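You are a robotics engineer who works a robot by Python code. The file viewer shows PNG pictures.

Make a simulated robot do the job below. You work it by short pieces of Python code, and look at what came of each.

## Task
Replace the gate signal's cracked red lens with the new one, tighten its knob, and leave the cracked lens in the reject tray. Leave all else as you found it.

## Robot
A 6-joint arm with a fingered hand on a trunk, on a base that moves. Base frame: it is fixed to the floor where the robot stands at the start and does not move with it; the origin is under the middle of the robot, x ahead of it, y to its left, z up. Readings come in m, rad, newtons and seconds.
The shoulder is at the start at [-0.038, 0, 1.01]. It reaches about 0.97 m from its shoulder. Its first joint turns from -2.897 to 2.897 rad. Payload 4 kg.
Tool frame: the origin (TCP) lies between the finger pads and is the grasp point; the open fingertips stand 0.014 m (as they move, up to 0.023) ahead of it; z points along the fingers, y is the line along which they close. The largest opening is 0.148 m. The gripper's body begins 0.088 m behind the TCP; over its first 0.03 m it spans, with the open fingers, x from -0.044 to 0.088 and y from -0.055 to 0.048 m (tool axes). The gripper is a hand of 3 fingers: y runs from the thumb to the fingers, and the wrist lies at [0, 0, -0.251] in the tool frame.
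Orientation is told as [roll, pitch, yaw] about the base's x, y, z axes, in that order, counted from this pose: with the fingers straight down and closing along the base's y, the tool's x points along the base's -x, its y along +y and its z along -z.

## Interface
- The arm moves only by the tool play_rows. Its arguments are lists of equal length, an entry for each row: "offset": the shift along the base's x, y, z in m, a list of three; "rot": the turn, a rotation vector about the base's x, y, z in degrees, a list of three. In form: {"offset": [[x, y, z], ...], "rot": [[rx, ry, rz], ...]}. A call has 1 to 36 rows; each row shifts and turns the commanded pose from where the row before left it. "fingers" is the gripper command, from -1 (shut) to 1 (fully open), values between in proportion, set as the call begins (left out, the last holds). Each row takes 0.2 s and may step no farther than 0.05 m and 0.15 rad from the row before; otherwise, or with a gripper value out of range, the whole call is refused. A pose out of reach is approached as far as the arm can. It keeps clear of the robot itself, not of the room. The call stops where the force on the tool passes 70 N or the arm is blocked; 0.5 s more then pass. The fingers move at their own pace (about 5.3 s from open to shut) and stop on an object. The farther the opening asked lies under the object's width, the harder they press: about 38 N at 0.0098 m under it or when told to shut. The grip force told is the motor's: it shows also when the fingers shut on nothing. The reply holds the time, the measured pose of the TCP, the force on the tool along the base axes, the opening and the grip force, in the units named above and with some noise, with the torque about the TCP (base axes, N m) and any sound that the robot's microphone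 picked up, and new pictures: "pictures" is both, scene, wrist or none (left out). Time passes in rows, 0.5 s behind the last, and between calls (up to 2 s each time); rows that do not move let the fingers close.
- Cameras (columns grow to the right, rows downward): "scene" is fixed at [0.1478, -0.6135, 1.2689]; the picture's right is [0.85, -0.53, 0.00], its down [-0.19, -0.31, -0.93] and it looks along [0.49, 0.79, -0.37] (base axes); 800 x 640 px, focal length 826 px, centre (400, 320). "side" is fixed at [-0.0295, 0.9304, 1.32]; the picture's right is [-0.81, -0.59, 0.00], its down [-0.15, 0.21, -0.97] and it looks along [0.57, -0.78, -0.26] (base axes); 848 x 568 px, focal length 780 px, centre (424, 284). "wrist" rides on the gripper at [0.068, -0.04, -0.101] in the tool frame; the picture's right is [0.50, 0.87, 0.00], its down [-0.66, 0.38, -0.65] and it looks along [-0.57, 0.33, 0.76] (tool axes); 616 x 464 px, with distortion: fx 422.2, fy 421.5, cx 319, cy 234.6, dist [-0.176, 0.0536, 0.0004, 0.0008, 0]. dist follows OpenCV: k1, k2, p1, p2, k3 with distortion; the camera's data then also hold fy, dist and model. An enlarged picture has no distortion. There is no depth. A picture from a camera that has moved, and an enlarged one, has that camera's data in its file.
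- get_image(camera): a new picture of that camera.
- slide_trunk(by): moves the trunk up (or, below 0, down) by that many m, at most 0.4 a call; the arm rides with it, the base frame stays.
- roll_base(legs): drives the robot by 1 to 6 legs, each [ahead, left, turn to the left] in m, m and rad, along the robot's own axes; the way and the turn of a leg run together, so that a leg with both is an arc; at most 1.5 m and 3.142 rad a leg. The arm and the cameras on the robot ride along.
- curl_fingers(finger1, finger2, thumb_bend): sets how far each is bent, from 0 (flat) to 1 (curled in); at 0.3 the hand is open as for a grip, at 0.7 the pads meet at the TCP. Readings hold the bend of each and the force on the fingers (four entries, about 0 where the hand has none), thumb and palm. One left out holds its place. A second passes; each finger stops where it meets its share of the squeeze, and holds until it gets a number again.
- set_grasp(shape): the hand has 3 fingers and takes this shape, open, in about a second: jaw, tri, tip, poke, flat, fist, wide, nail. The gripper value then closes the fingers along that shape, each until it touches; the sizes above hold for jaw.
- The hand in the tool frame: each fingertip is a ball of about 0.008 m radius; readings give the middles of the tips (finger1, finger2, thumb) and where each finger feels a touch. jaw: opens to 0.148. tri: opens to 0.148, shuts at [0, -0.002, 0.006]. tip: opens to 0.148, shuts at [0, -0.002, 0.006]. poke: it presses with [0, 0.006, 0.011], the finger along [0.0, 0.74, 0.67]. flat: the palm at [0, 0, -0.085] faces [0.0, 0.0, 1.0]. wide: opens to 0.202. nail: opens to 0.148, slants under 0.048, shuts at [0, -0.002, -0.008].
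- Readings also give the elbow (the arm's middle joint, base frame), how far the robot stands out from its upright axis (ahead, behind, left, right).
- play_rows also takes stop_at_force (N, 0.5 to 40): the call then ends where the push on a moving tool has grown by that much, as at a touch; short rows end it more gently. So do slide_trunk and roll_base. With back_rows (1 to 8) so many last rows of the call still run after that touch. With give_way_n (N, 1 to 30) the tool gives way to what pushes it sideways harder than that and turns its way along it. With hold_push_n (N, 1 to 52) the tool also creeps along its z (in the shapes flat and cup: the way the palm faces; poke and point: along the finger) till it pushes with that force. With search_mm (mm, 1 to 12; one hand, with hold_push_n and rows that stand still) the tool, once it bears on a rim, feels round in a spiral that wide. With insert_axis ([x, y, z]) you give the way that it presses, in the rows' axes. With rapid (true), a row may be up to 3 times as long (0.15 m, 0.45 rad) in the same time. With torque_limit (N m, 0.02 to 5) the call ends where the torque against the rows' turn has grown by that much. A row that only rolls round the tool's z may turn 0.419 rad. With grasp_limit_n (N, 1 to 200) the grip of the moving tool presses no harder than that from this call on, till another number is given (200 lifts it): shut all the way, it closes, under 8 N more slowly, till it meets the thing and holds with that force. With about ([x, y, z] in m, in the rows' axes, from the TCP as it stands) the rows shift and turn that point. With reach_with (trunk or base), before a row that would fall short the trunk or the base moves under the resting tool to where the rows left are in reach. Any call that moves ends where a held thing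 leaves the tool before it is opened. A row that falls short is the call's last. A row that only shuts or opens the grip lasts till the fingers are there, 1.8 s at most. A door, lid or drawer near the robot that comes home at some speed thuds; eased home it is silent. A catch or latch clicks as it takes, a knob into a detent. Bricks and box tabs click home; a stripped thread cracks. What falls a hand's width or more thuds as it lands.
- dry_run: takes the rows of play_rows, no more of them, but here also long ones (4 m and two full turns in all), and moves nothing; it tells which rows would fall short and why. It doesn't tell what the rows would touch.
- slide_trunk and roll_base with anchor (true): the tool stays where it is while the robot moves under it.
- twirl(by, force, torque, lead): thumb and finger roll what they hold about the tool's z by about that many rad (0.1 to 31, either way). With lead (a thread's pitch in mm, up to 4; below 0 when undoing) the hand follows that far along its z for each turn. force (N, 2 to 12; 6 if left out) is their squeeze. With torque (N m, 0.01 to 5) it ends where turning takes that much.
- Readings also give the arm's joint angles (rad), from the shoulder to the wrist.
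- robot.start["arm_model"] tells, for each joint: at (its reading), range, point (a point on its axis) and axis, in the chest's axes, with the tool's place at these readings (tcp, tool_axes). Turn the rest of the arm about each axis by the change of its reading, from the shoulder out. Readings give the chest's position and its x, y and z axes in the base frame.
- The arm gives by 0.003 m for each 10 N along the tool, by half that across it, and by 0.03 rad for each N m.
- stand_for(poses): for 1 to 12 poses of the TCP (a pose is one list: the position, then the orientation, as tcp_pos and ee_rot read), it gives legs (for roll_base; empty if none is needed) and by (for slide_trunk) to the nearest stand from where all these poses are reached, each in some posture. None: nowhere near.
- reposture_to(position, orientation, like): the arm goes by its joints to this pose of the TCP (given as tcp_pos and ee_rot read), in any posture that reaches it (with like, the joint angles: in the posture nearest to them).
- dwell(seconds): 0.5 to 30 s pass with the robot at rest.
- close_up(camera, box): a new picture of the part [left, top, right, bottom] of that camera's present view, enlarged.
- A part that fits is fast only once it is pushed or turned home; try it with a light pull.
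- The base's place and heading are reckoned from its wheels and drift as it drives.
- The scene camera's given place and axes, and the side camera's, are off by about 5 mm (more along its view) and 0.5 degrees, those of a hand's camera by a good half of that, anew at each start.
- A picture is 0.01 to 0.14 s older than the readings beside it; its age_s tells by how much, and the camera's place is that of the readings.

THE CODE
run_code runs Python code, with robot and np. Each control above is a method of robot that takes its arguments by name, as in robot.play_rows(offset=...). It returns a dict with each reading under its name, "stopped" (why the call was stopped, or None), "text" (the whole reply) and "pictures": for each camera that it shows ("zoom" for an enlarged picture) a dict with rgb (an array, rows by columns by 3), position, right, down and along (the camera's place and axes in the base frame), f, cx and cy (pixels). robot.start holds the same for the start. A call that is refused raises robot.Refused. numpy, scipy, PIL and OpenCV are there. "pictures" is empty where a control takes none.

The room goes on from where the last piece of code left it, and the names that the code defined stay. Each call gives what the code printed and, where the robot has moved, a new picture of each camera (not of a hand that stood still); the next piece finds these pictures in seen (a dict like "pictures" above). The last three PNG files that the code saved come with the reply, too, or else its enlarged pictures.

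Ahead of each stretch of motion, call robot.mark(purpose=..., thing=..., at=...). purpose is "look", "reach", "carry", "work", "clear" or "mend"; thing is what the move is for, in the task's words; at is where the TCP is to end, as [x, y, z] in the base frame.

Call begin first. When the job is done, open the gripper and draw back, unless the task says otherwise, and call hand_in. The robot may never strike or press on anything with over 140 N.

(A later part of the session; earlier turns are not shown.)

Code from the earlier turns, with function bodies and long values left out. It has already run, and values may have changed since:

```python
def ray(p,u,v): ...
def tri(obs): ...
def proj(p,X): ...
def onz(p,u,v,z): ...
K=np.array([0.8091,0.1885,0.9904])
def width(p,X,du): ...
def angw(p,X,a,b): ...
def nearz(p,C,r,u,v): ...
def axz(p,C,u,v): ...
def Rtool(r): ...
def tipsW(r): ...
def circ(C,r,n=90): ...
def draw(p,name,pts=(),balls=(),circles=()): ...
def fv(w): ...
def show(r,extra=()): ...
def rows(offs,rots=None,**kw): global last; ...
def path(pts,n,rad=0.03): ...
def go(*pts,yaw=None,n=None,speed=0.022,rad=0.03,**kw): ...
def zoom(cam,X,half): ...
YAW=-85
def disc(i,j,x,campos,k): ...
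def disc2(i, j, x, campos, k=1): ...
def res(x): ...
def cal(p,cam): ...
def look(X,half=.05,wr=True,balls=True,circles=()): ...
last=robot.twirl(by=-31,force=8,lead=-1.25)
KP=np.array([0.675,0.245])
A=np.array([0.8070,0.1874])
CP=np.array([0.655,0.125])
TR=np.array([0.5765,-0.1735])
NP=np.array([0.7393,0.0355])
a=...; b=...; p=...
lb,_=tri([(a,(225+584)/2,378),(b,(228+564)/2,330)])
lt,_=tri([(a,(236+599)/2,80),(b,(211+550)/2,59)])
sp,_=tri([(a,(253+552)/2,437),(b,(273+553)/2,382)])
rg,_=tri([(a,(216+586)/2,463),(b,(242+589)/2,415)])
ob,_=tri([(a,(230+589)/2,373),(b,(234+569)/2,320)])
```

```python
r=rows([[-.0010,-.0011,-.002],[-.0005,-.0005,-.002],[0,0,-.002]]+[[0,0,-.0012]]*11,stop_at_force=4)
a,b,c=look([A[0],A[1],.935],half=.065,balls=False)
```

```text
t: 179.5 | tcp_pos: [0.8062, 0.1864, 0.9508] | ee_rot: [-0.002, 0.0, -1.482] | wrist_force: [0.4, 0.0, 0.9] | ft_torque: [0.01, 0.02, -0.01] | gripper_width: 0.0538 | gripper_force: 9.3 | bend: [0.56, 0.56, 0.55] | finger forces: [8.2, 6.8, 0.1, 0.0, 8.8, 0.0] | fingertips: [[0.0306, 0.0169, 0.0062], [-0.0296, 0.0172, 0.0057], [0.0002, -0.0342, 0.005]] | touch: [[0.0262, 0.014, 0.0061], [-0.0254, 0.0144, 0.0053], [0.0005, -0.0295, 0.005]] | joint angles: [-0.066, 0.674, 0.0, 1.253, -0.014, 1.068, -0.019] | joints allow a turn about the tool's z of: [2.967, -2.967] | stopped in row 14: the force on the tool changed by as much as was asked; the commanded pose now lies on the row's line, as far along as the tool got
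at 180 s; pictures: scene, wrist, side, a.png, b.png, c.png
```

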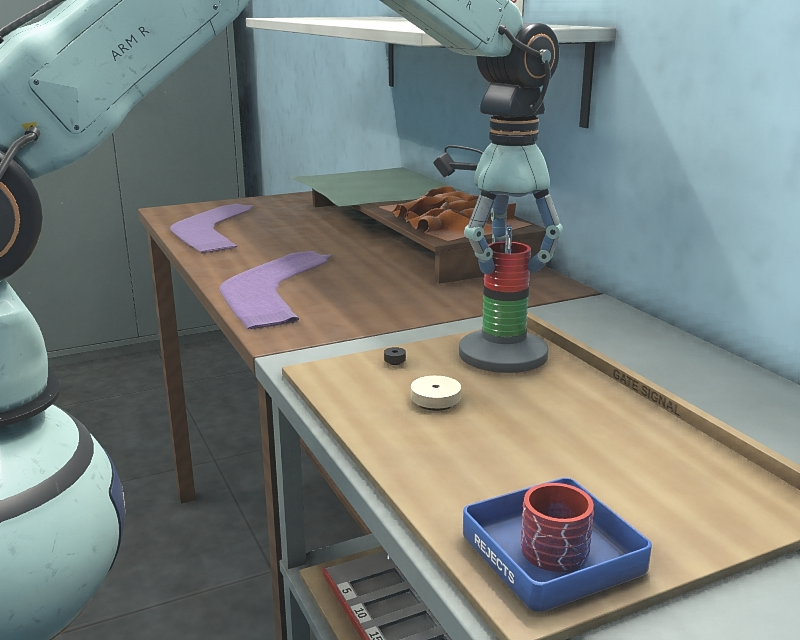

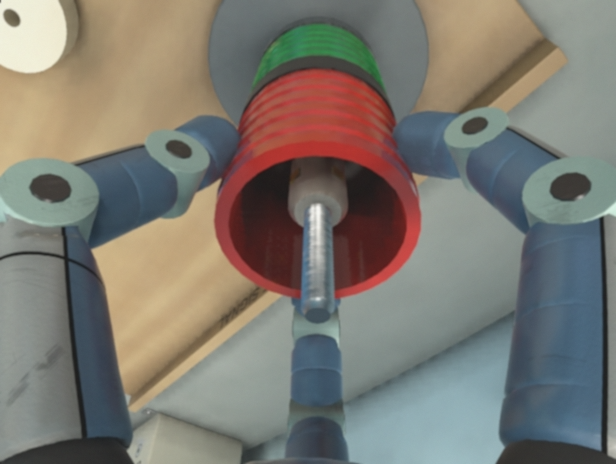

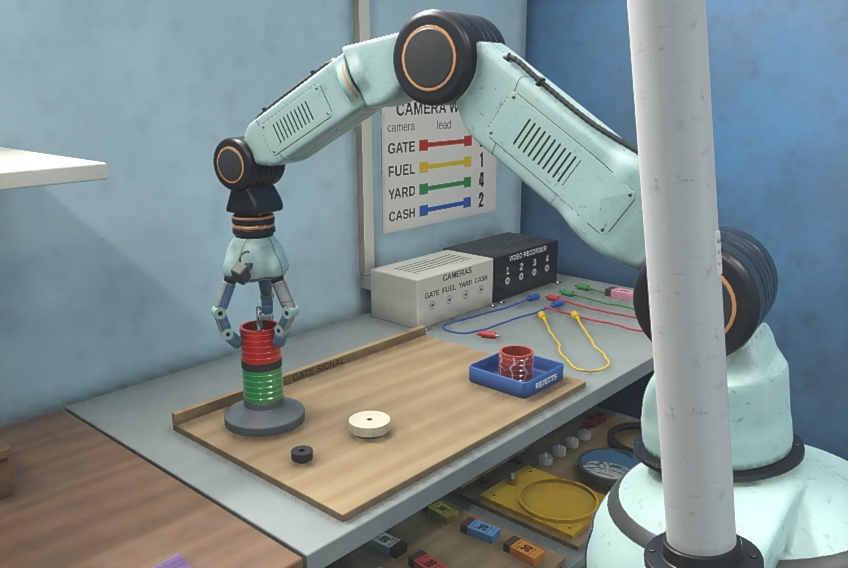

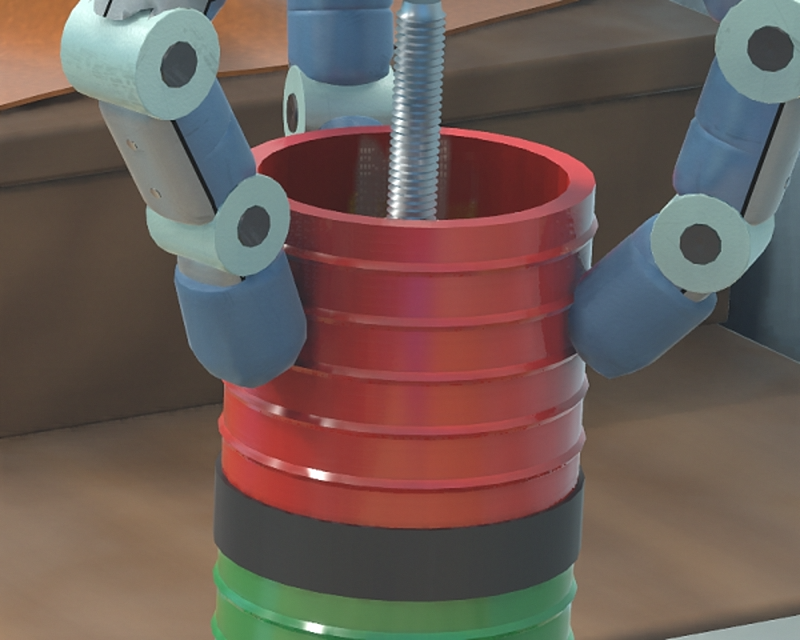

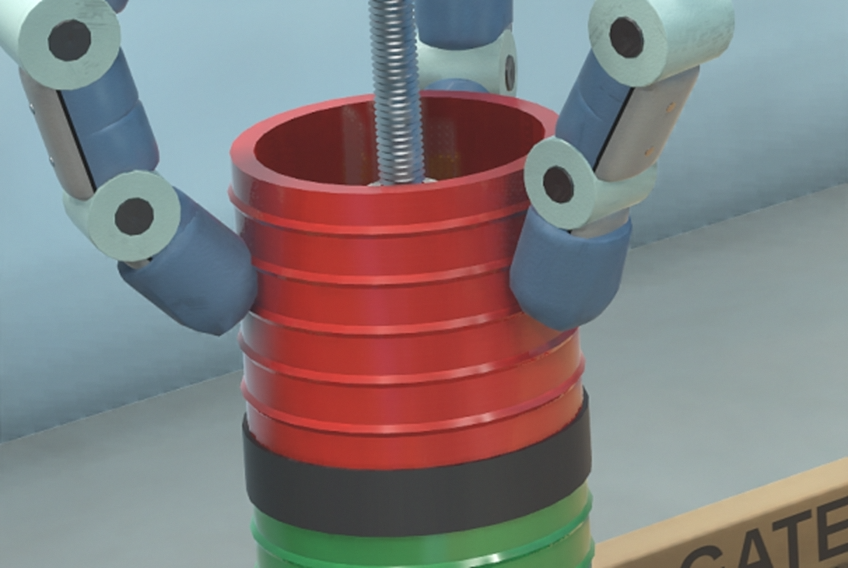

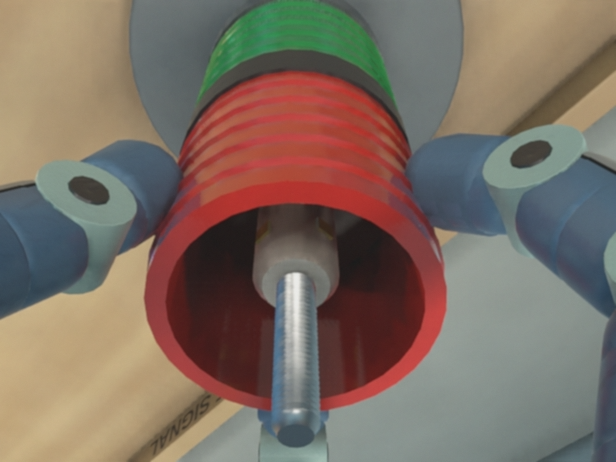

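```python
print('lens top',tri([(a,415,177),(b,399,142)]))
robot.mark(purpose='clear',thing='new red lens',at=[0.806,0.186,1.02])
rows([[0,0,0]],fingers=fv(0.074))
robot.mark(purpose='reach',thing='cap of the gate signal',at=[0.6548,0.1238,0.8288])
p=np.array(last['tcp_pos'])
go([p[0],p[1],1.04],[0.6548,0.1238,1.03],[0.6548,0.1238,0.8288],yaw=YAW,n=23,rad=0.05,fingers=fv(0.078))
a,b,c=look([CP[0],CP[1],.825],half=.065)
```

```text
lens top (array([0.80749906, 0.18708454, 0.96058815]), [array([0.    , 0.    , 0.0001]), array([-0.    , -0.    , -0.0001])])
t: 180.5 | tcp_pos: [0.8063, 0.1864, 0.9505] | ee_rot: [0.0, 0.0, -1.482] | wrist_force: [-0.1, -0.2, 0.2] | mean force: [-0.07, 0.13, 0.65] | ft_torque: [-0.01, 0.0, -0.01] | gripper_width: 0.0735 | gripper_force: 0.1 | bend: [0.5, 0.5, 0.5] | finger forces: [0.1, 0.1, 0.0, 0.0, 0.1, 0.1] | fingertips: [[0.039, 0.022, 0.0057], [-0.0392, 0.022, 0.0058], [0.0, -0.0443, 0.0055]] | joint angles: [-0.066, 0.674, 0.0, 1.253, -0.014, 1.066, -0.019] | joints allow a turn about the tool's z of: [2.967, -2.967]
t: 185.6 | tcp_pos: [0.6557, 0.125, 0.8289] | ee_rot: [-0.002, 0.0, -1.482] | wrist_force: [0.1, 0.6, 0.3] | ft_torque: [-0.04, 0.04, -0.02] | gripper_width: 0.0775 | gripper_force: 0.1 | bend: [0.49, 0.49, 0.49] | finger forces: [0.0, 0.0, 0.0, 0.0, 0.0, 0.0] | fingertips: [[0.0399, 0.0231, 0.0059], [-0.0412, 0.0222, 0.006], [0.0009, -0.0469, 0.0063]] | joint angles: [0.051, 0.562, 0.0, 1.943, 0.01, 0.49, -0.15] | joints allow a turn about the tool's z of: [3.142, -2.793]
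at 186 s; pictures: scene, wrist, side, a.png, b.png, c.png
```

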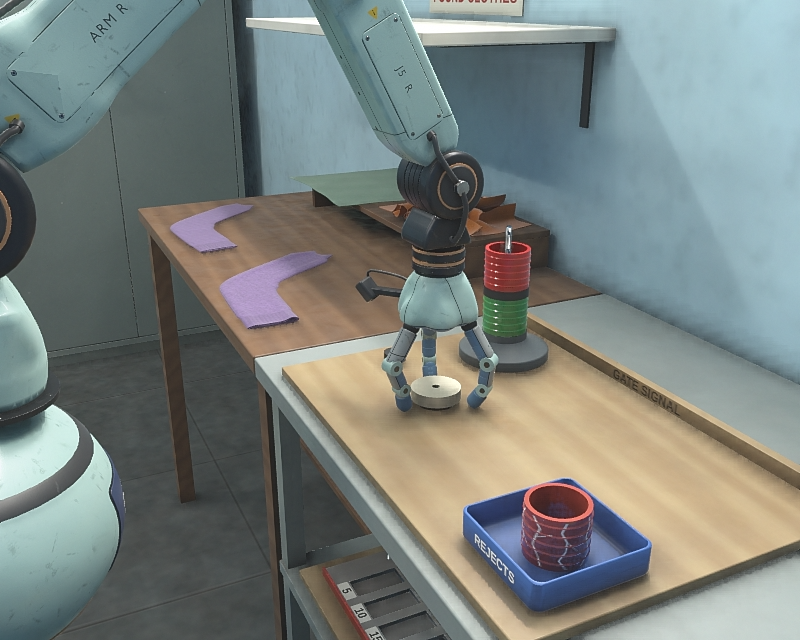

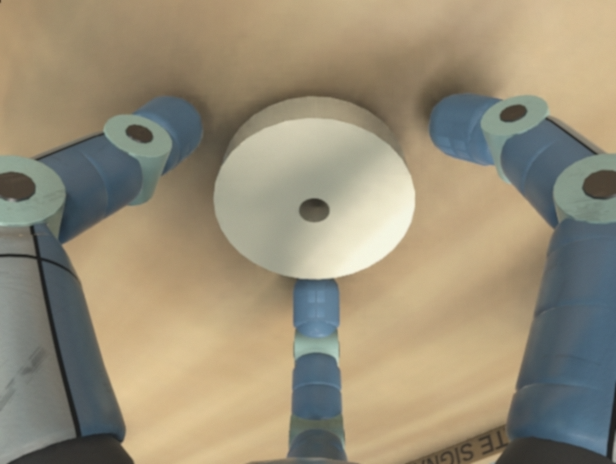

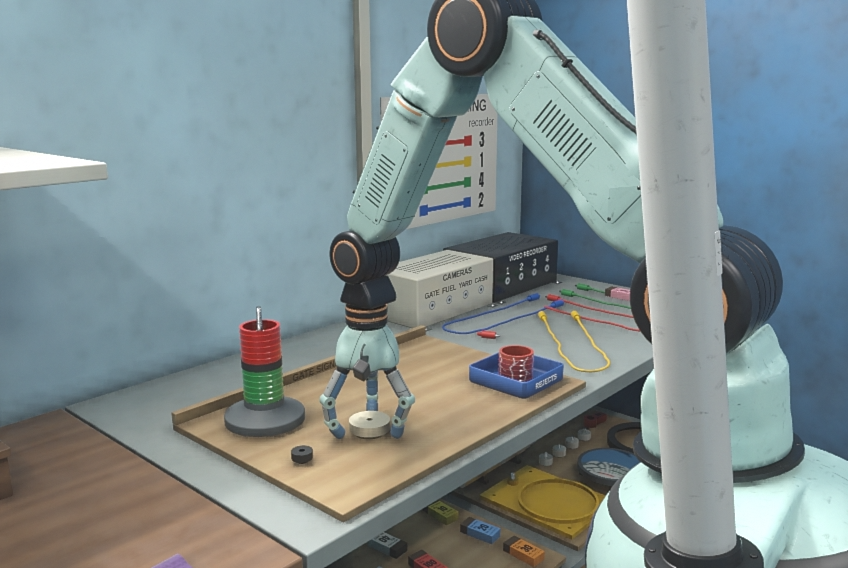

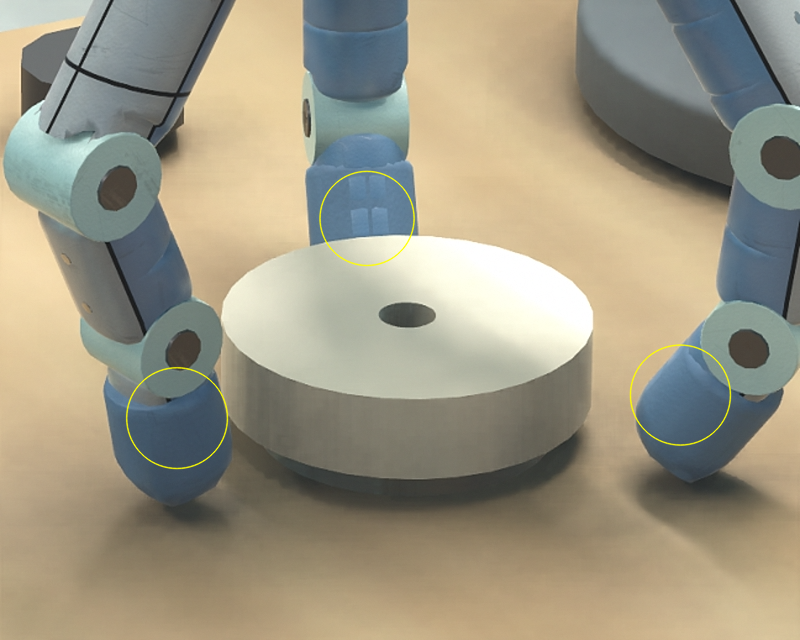

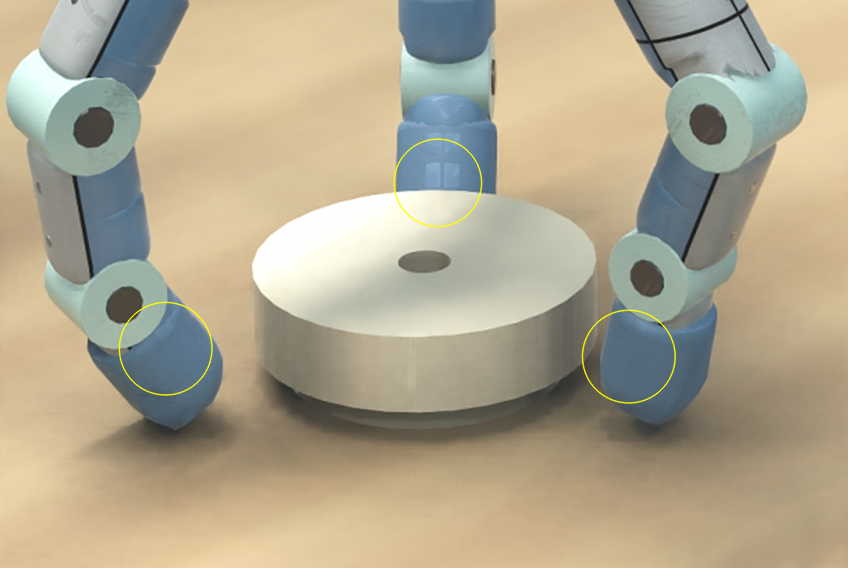

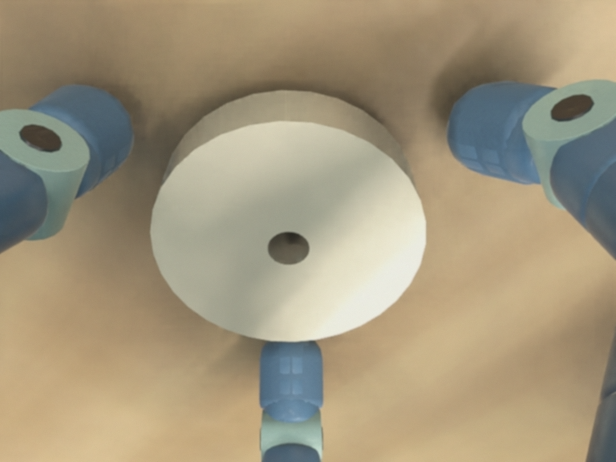

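```python
rows([[0,0,0]],fingers=fv(0.0535))
if last['gripper_force']>5:
    robot.mark(purpose='carry',thing='cap of the gate signal',at=[0.8074,0.1877,0.975])
    p=np.array(last['tcp_pos']);q=p+[0.1530,0.0642,0.1868]
    go([p[0],p[1],1.05],[q[0],q[1],1.05],q,n=20,rad=0.06)
    a,b,c=look([A[0],A[1],.985],half=.065,balls=False)
```

```text
t: 187.1 | tcp_pos: [0.6556, 0.125, 0.8286] | ee_rot: [0.0, 0.0, -1.482] | wrist_force: [-1.3, -0.4, 0.3] | mean force: [0.12, 0.02, 0.05] | ft_torque: [0.0, 0.02, 0.0] | gripper_width: 0.0569 | gripper_force: 13.3 | bend: [0.56, 0.56, 0.54] | finger forces: [13.1, 13.0, 0.0, 0.0, 12.7, 0.1] | fingertips: [[0.0297, 0.0171, 0.0054], [-0.0303, 0.0175, 0.005], [0.0, -0.0357, 0.005]] | touch: [[0.0244, 0.0157, 0.0056], [-0.0249, 0.015, 0.0043], [-0.0002, -0.03, 0.0048]] | joint angles: [0.051, 0.562, 0.0, 1.943, 0.01, 0.489, -0.15] | joints allow a turn about the tool's z of: [3.142, -2.793]
t: 191.5 | tcp_pos: [0.8076, 0.1906, 1.0154] | ee_rot: [-0.002, 0.0, -1.482] | wrist_force: [0.4, 0.2, -0.8] | ft_torque: [-0.02, -0.04, -0.01] | gripper_width: 0.0564 | gripper_force: 11.2 | bend: [0.56, 0.56, 0.55] | finger forces: [9.2, 9.2, 0.0, 0.0, 8.6, 0.1] | fingertips: [[0.0297, 0.0171, 0.0054], [-0.0303, 0.0175, 0.005], [0.0, -0.0357, 0.005]] | touch: [[0.0244, 0.0147, 0.0053], [-0.0248, 0.0152, 0.0053], [-0.0001, -0.0293, 0.005]] | joint angles: [-0.07, 0.614, 0.0, 1.169, -0.014, 1.211, -0.016] | joints allow a turn about the tool's z of: [2.967, -2.967]
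at 192 s; pictures: scene, wrist, side, a.png, b.png, c.png
```

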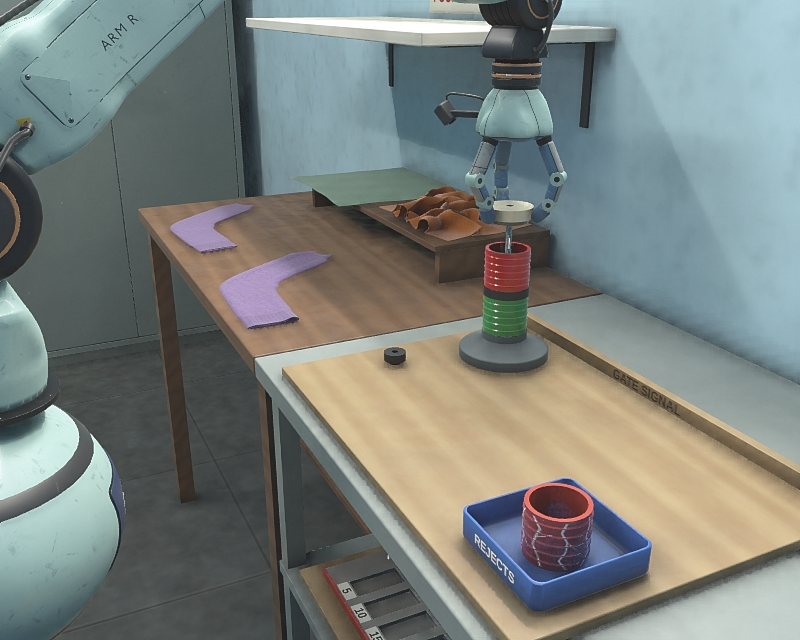

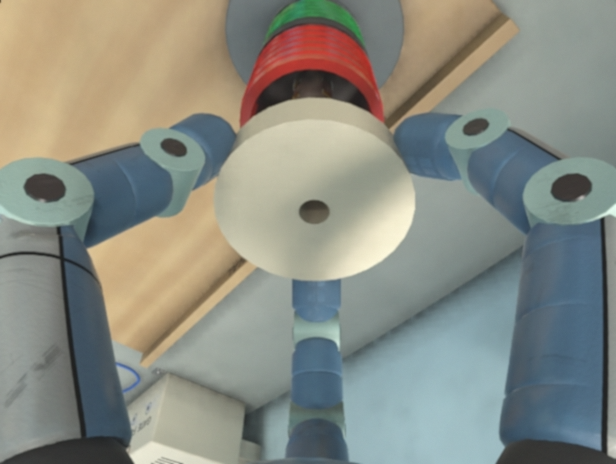

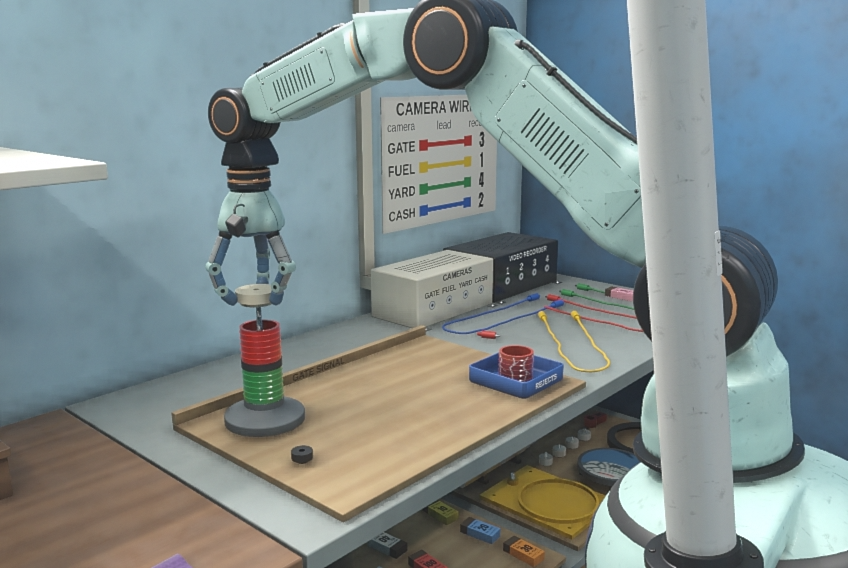

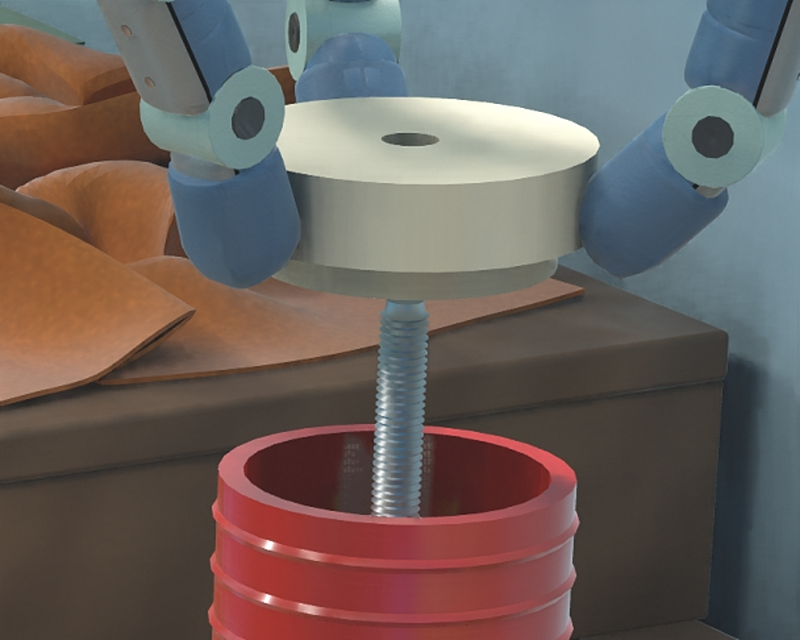

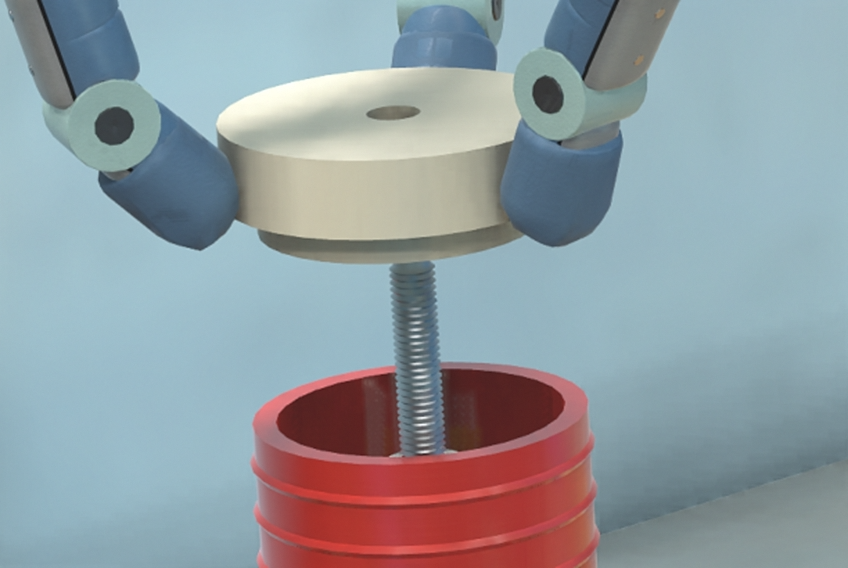

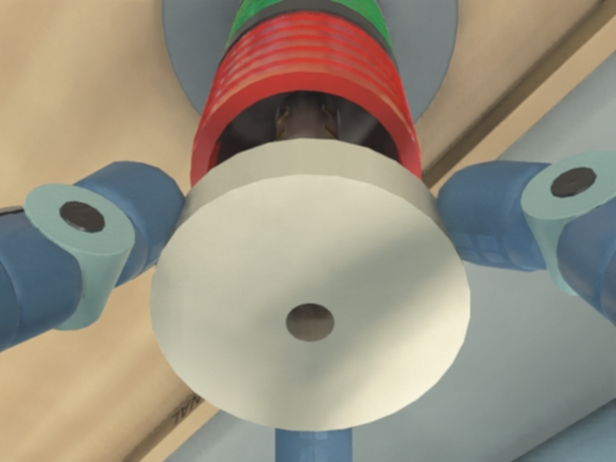

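```python
h,_=tri([(a,410.5,139),(b,393,113)])
ROD,_=tri([(a,404.5,300),(b,411.5,255)])
print(h,ROD)
d=np.array([0.8072,0.1873])-h[:2];print(d)
r=rows([[d[0]*.7,d[1]*.7,-.001],[d[0]*.3,d[1]*.3,-.0015],[0,0,-.0015]]+[[0,0,-.0015]]*5+[[0,0,-.004]]*5+[[0,0,-.0015]]*10,stop_at_force=4)
a,b,c=look([A[0],A[1],.975],half=.065,balls=False)
```

```text
[0.80789659 0.18896346 1.01625923] [0.80702907 0.18737207 0.9900983 ]
[-0.00069659 -0.00166346]
t: 196.5 | tcp_pos: [0.8074, 0.1874, 0.9738] | ee_rot: [-0.002, 0.0, -1.482] | wrist_force: [-0.1, 0.7, 1.3] | ft_torque: [0.01, 0.03, 0.02] | gripper_width: 0.0562 | gripper_force: 12.4 | bend: [0.56, 0.56, 0.55] | finger forces: [10.8, 10.0, 0.0, 0.0, 9.5, 0.0] | fingertips: [[0.0297, 0.0171, 0.0054], [-0.0303, 0.0175, 0.005], [0.0, -0.0357, 0.005]] | touch: [[0.0255, 0.0149, 0.0046], [-0.0255, 0.0147, 0.004], [0.0, -0.0295, 0.0052]] | joint angles: [-0.066, 0.651, 0.0, 1.225, -0.012, 1.119, -0.019] | joints allow a turn about the tool's z of: [2.967, -2.967] | stopped in row 22: the force on the tool changed by as much as was asked; the commanded pose now lies on the row's line, as far along as the tool got
at 196 s; pictures: scene, wrist, side, a.png, b.png, c.png
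```

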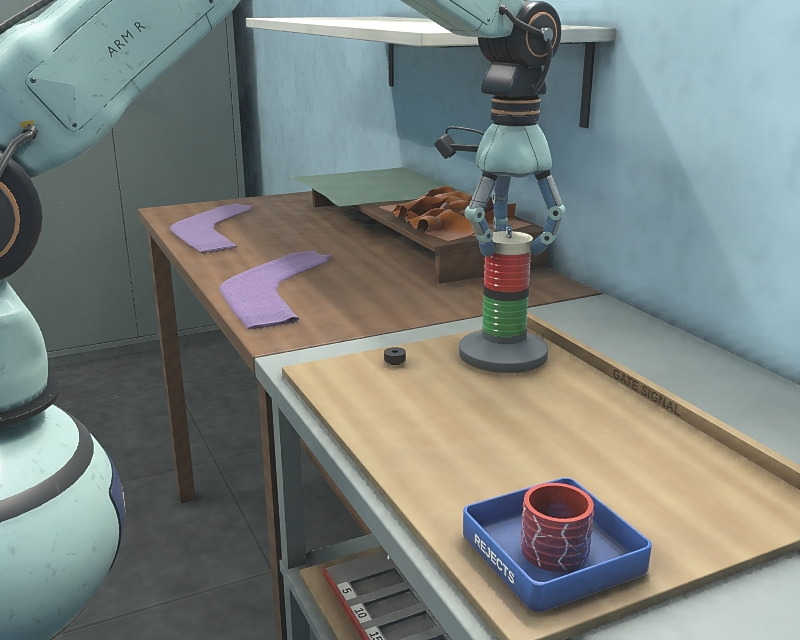

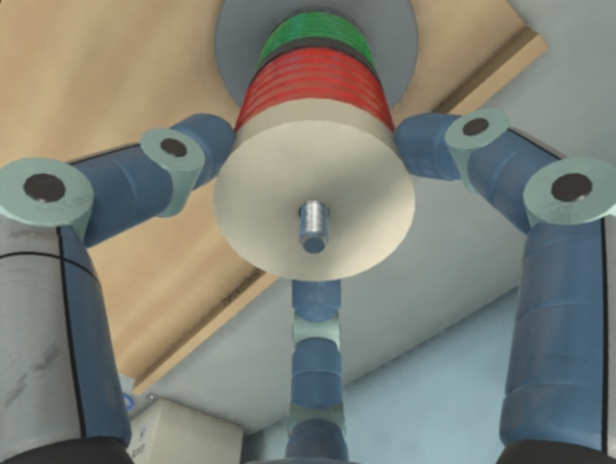

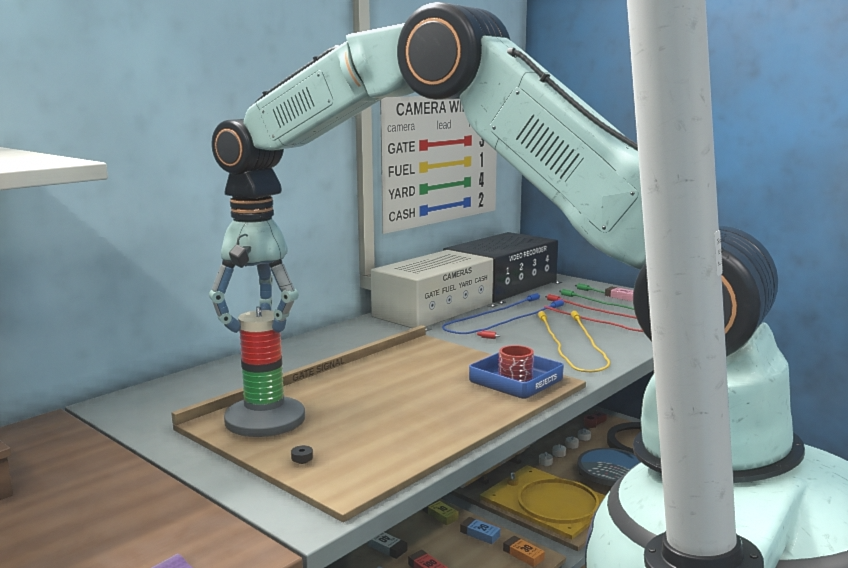

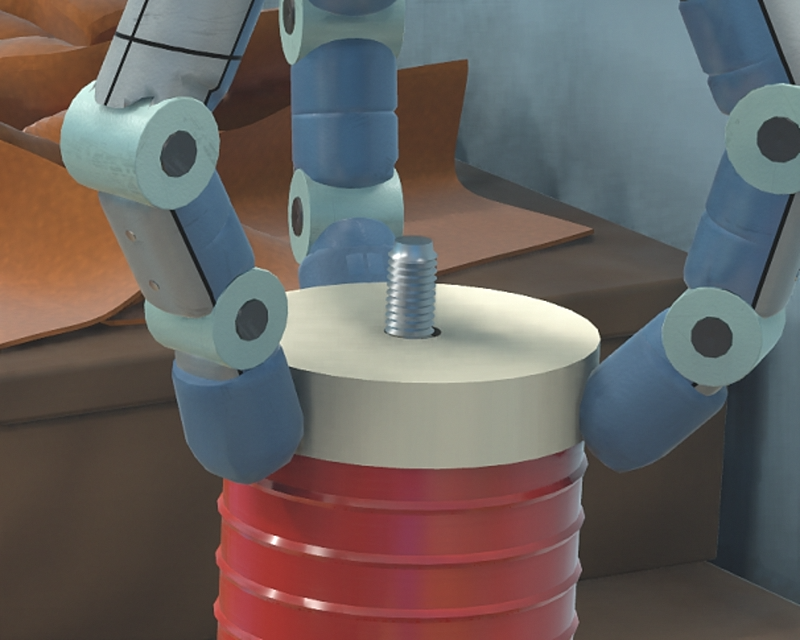

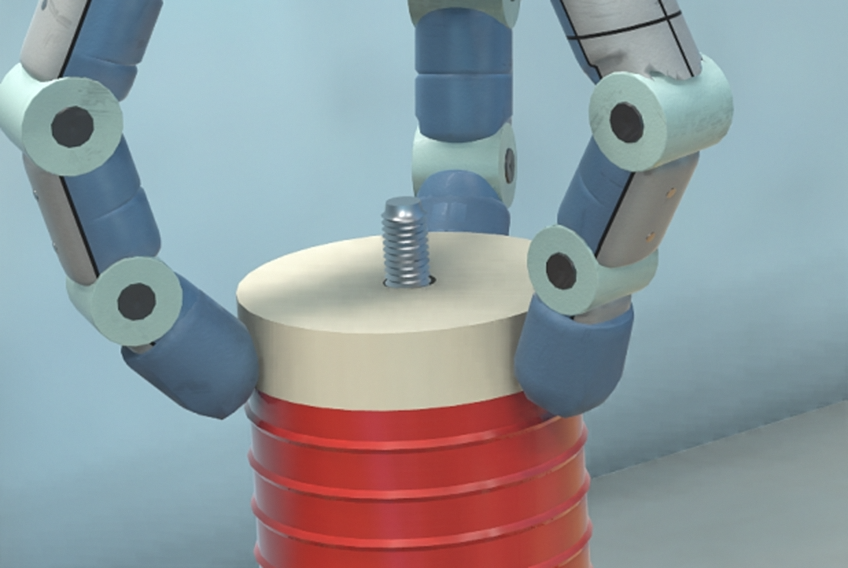

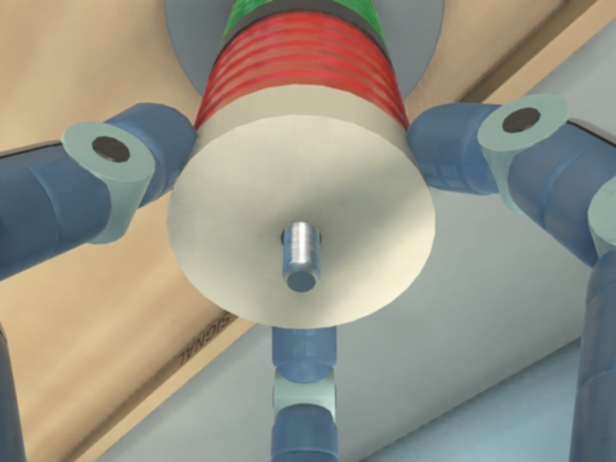

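```python
print('cap top',tri([(a,414,332),(b,410,282)]))
robot.mark(purpose='clear',thing='cap of the gate signal',at=[0.807,0.187,1.02])
rows([[0,0,0]],fingers=fv(0.072))
robot.mark(purpose='reach',thing='knob of the gate signal',at=[0.6706,0.2454,0.8275])
p=np.array(last['tcp_pos'])
go([p[0],p[1],1.04],[0.6706,0.2454,1.03],[0.6706,0.2454,0.858],yaw=YAW,n=19,rad=0.05)
a,b,c=look([KP[0],KP[1],.83],half=.065)
```

```text
cap top (array([0.80754755, 0.18645322, 0.97488537]), [array([0., 0., 0.]), array([-0., -0., -0.])])
t: 197.8 | tcp_pos: [0.8075, 0.1874, 0.9735] | ee_rot: [0.0, 0.0, -1.482] | wrist_force: [0.3, 0.3, 0.2] | mean force: [-0.03, 0.14, 0.35] | ft_torque: [-0.01, 0.02, 0.04] | gripper_width: 0.0723 | gripper_force: 0.0 | bend: [0.51, 0.51, 0.5] | finger forces: [0.0, 0.0, 0.0, 0.0, 0.0, 0.0] | fingertips: [[0.0379, 0.0223, 0.0048], [-0.0372, 0.0218, 0.0055], [-0.0004, -0.0437, 0.0057]] | joint angles: [-0.066, 0.651, 0.0, 1.225, -0.014, 1.119, -0.019] | joints allow a turn about the tool's z of: [2.967, -2.967]
t: 201.8 | tcp_pos: [0.6716, 0.2438, 0.859] | ee_rot: [0.0, 0.0, -1.482] | wrist_force: [-1.0, 0.6, 0.5] | ft_torque: [0.02, 0.0, 0.02] | gripper_width: 0.0724 | gripper_force: 0.2 | bend: [0.51, 0.5, 0.5] | finger forces: [0.1, 0.1, 0.0, 0.0, 0.0, 0.0] | fingertips: [[0.0379, 0.0223, 0.0048], [-0.0372, 0.0218, 0.0055], [-0.0004, -0.0437, 0.0057]] | joint angles: [-0.201, 0.543, 0.0, 1.855, -0.056, 0.6, 0.154] | joints allow a turn about the tool's z of: [2.793, -3.142]
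at 202 s; pictures: scene, wrist, side, a.png, b.png, c.png
```

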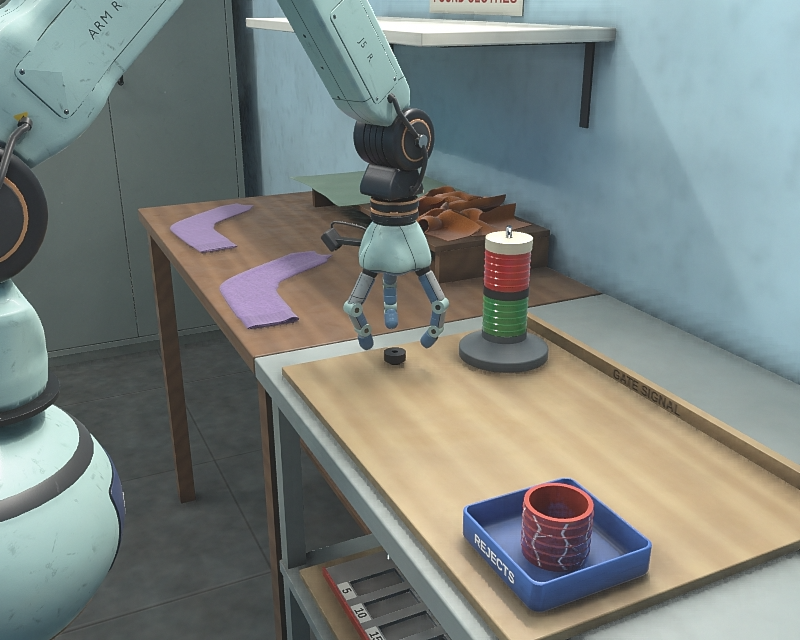

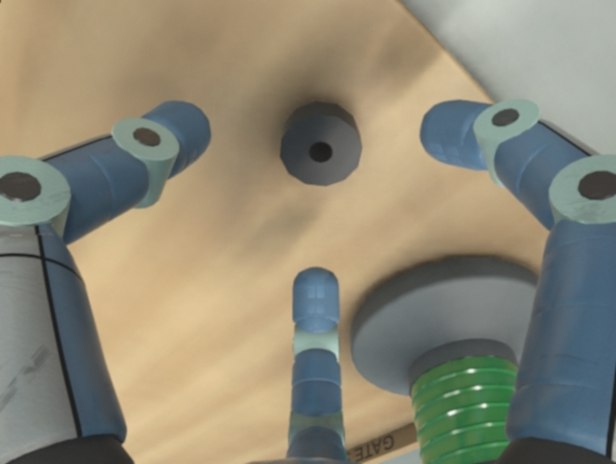

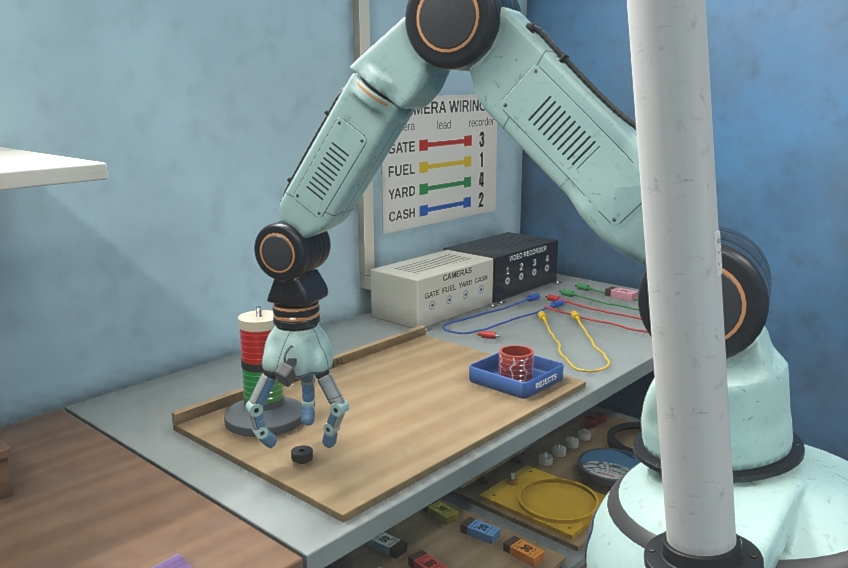

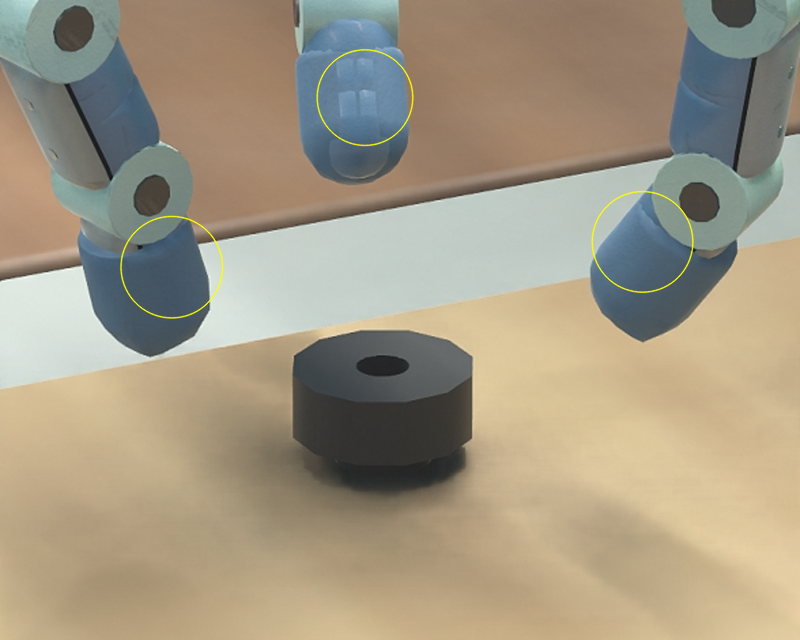

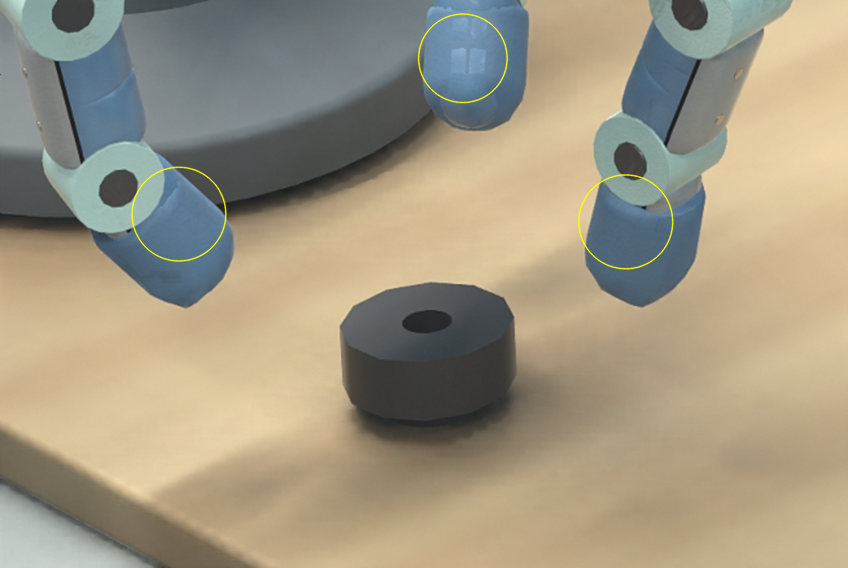

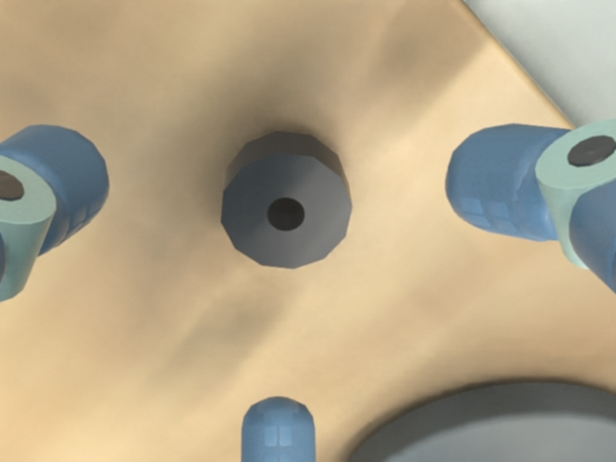

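```python
KC,_=tri([(a,382.5,366),(b,427,321.5)]);print(KC)
p=np.array(last['tcp_pos'])
go(p+[.0013,.0011,-.0305],n=6,fingers=fv(0.038))
print(robot.get_image(camera='wrist')['text'][:40])
rows([[0,0,0]],fingers=fv(0.023))
a,b,c=look([KP[0],KP[1],.82],half=.05,balls=False)
```

```text
[0.67071846 0.24551015 0.82406426]
t: 203.4 | tcp_pos: [0.6707, 0.2455, 0.8278] | ee_rot: [-0.002, 0.0, -1.482] | wrist_force: [0.3, 0.8, 0.9] | ft_torque: [0.0, -0.03, -0.03] | gripper_width: 0.0372 | gripper_force: 0.1 | bend: [0.6, 0.6, 0.6] | finger forces: [0.0, 0.1, 0.0, 0.0, 0.1, 0.1] | fingertips: [[0.0231, 0.0131, 0.0066], [-0.0229, 0.0132, 0.0059], [0.0001, -0.0266, 0.0065]] | joint angles: [-0.201, 0.607, 0.0, 1.845, -0.061, 0.546, 0.161] | joints allow a turn about the tool's z of: [2.793, -3.142]
taken
t: 204.5 | tcp_pos: [0.6707, 0.2456, 0.8278] | ee_rot: [0.0, 0.0, -1.482] | wrist_force: [0.6, 0.4, 1.0] | mean force: [0.1, 0.19, 0.06] | ft_torque: [-0.01, -0.04, -0.01] | gripper_width: 0.027 | gripper_force: 13.5 | bend: [0.65, 0.64, 0.63] | finger forces: [10.9, 10.7, 0.0, 0.0, 11.8, 0.1] | fingertips: [[0.0164, 0.0102, 0.0053], [-0.0156, 0.01, 0.0045], [0.0001, -0.021, 0.0054]] | touch: [[0.012, 0.0064, 0.0044], [-0.013, 0.0056, 0.0044], [0.0004, -0.0148, 0.0047]] | joint angles: [-0.201, 0.607, 0.0, 1.845, -0.061, 0.545, 0.161] | joints allow a turn about the tool's z of: [2.793, -3.142]
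at 205 s; pictures: scene, wrist, side, a.png, b.png, c.png
```

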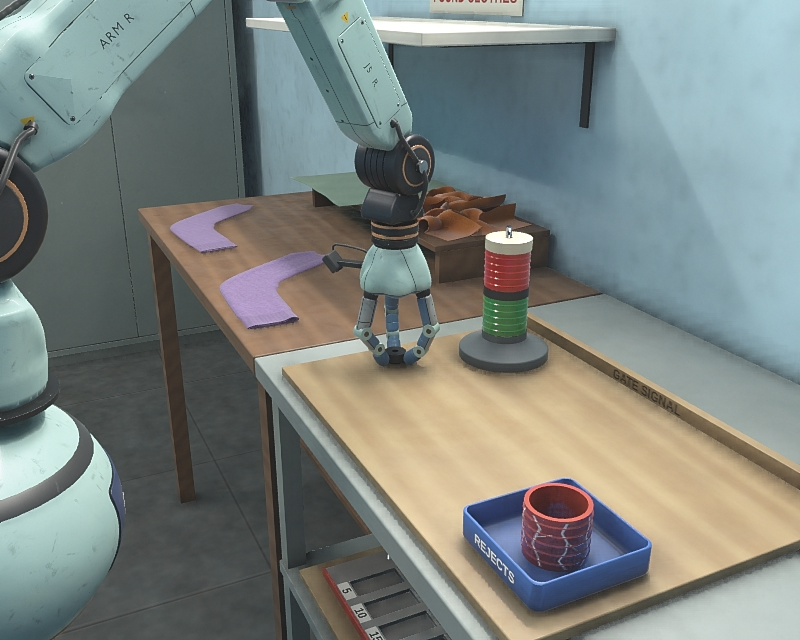

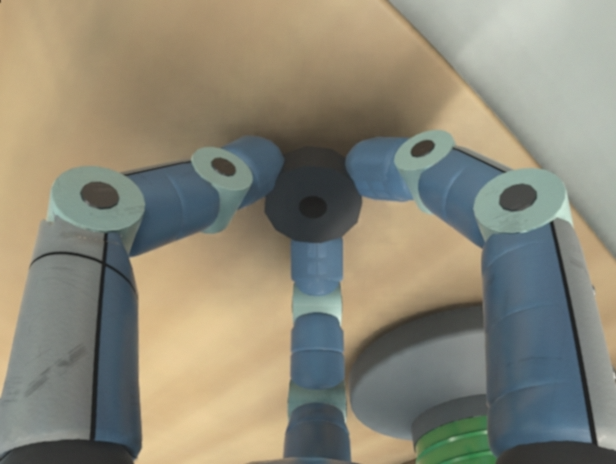

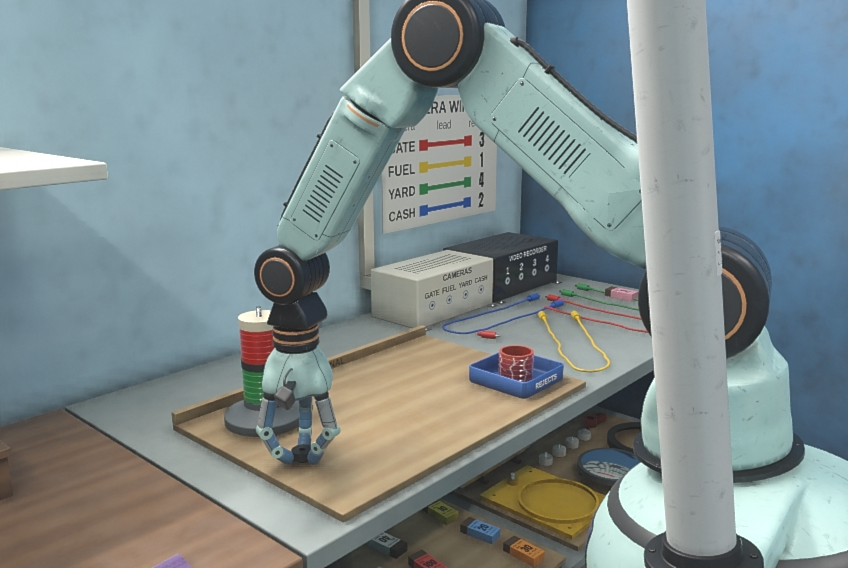

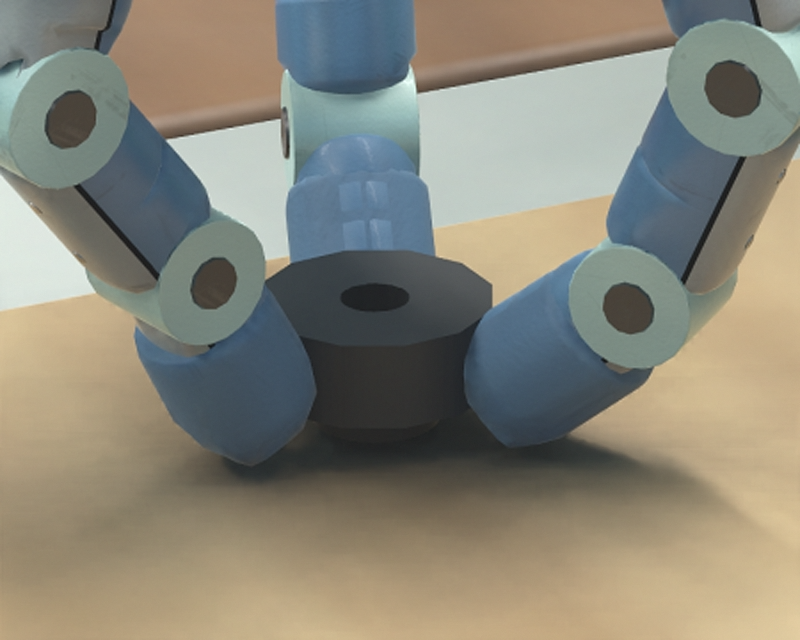

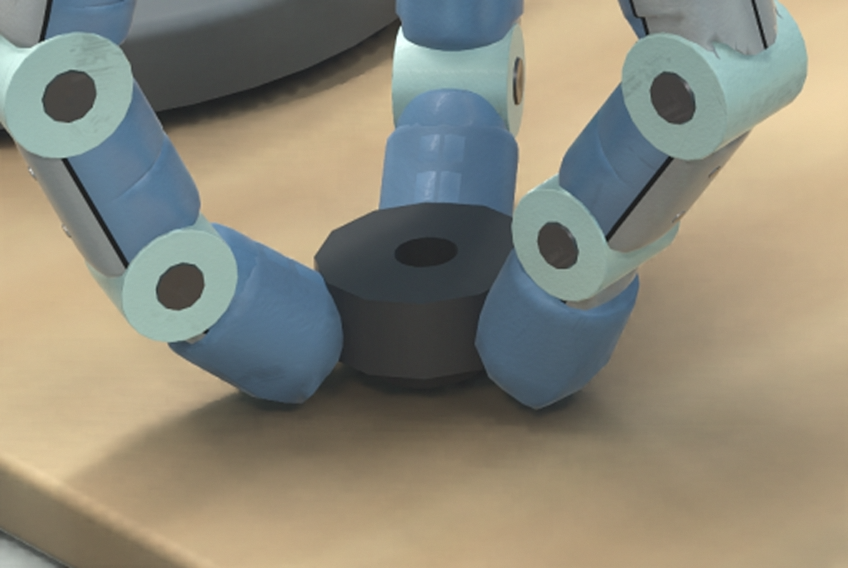

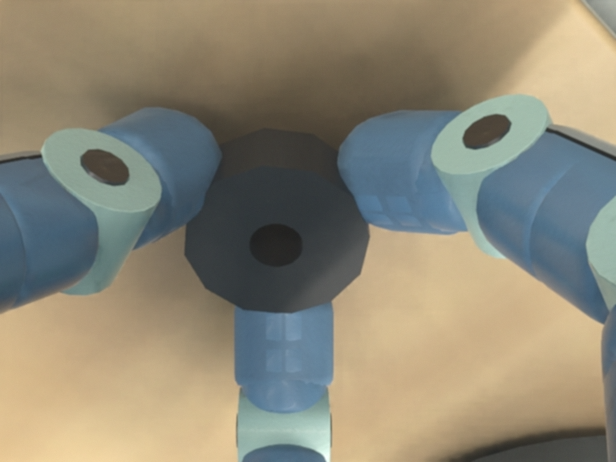

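```python
KC,_=tri([(a,375,297.5),(b,426,252)]);print(KC)
robot.mark(purpose='carry',thing='knob of the gate signal',at=[0.807,0.1874,0.999])
p=np.array(last['tcp_pos']);q=p+np.array([0.8071,0.1873,1.0115])-KC
go([p[0],p[1],1.05],[q[0],q[1],1.05],q,n=20,rad=0.06)
a,b,c=look(K+[0,0,.005],balls=False)
```

```text
[0.67074974 0.24483386 0.82534688]
t: 208.9 | tcp_pos: [0.8081, 0.1877, 1.0144] | ee_rot: [-0.002, 0.0, -1.482] | wrist_force: [-0.1, 0.4, 0.5] | ft_torque: [-0.01, -0.02, -0.02] | gripper_width: 0.0269 | gripper_force: 15.0 | bend: [0.65, 0.65, 0.63] | finger forces: [13.1, 12.1, 0.1, 0.0, 15.6, 0.0] | fingertips: [[0.016, 0.0091, 0.0049], [-0.0161, 0.0088, 0.0058], [0.0001, -0.021, 0.0054]] | touch: [[0.0136, 0.0062, 0.0049], [-0.0129, 0.0053, 0.0045], [0.0003, -0.0156, 0.0049]] | joint angles: [-0.07, 0.614, 0.0, 1.171, -0.014, 1.21, -0.016] | joints allow a turn about the tool's z of: [2.967, -2.967]
at 209 s; pictures: scene, wrist, side, a.png, b.png, c.png
```

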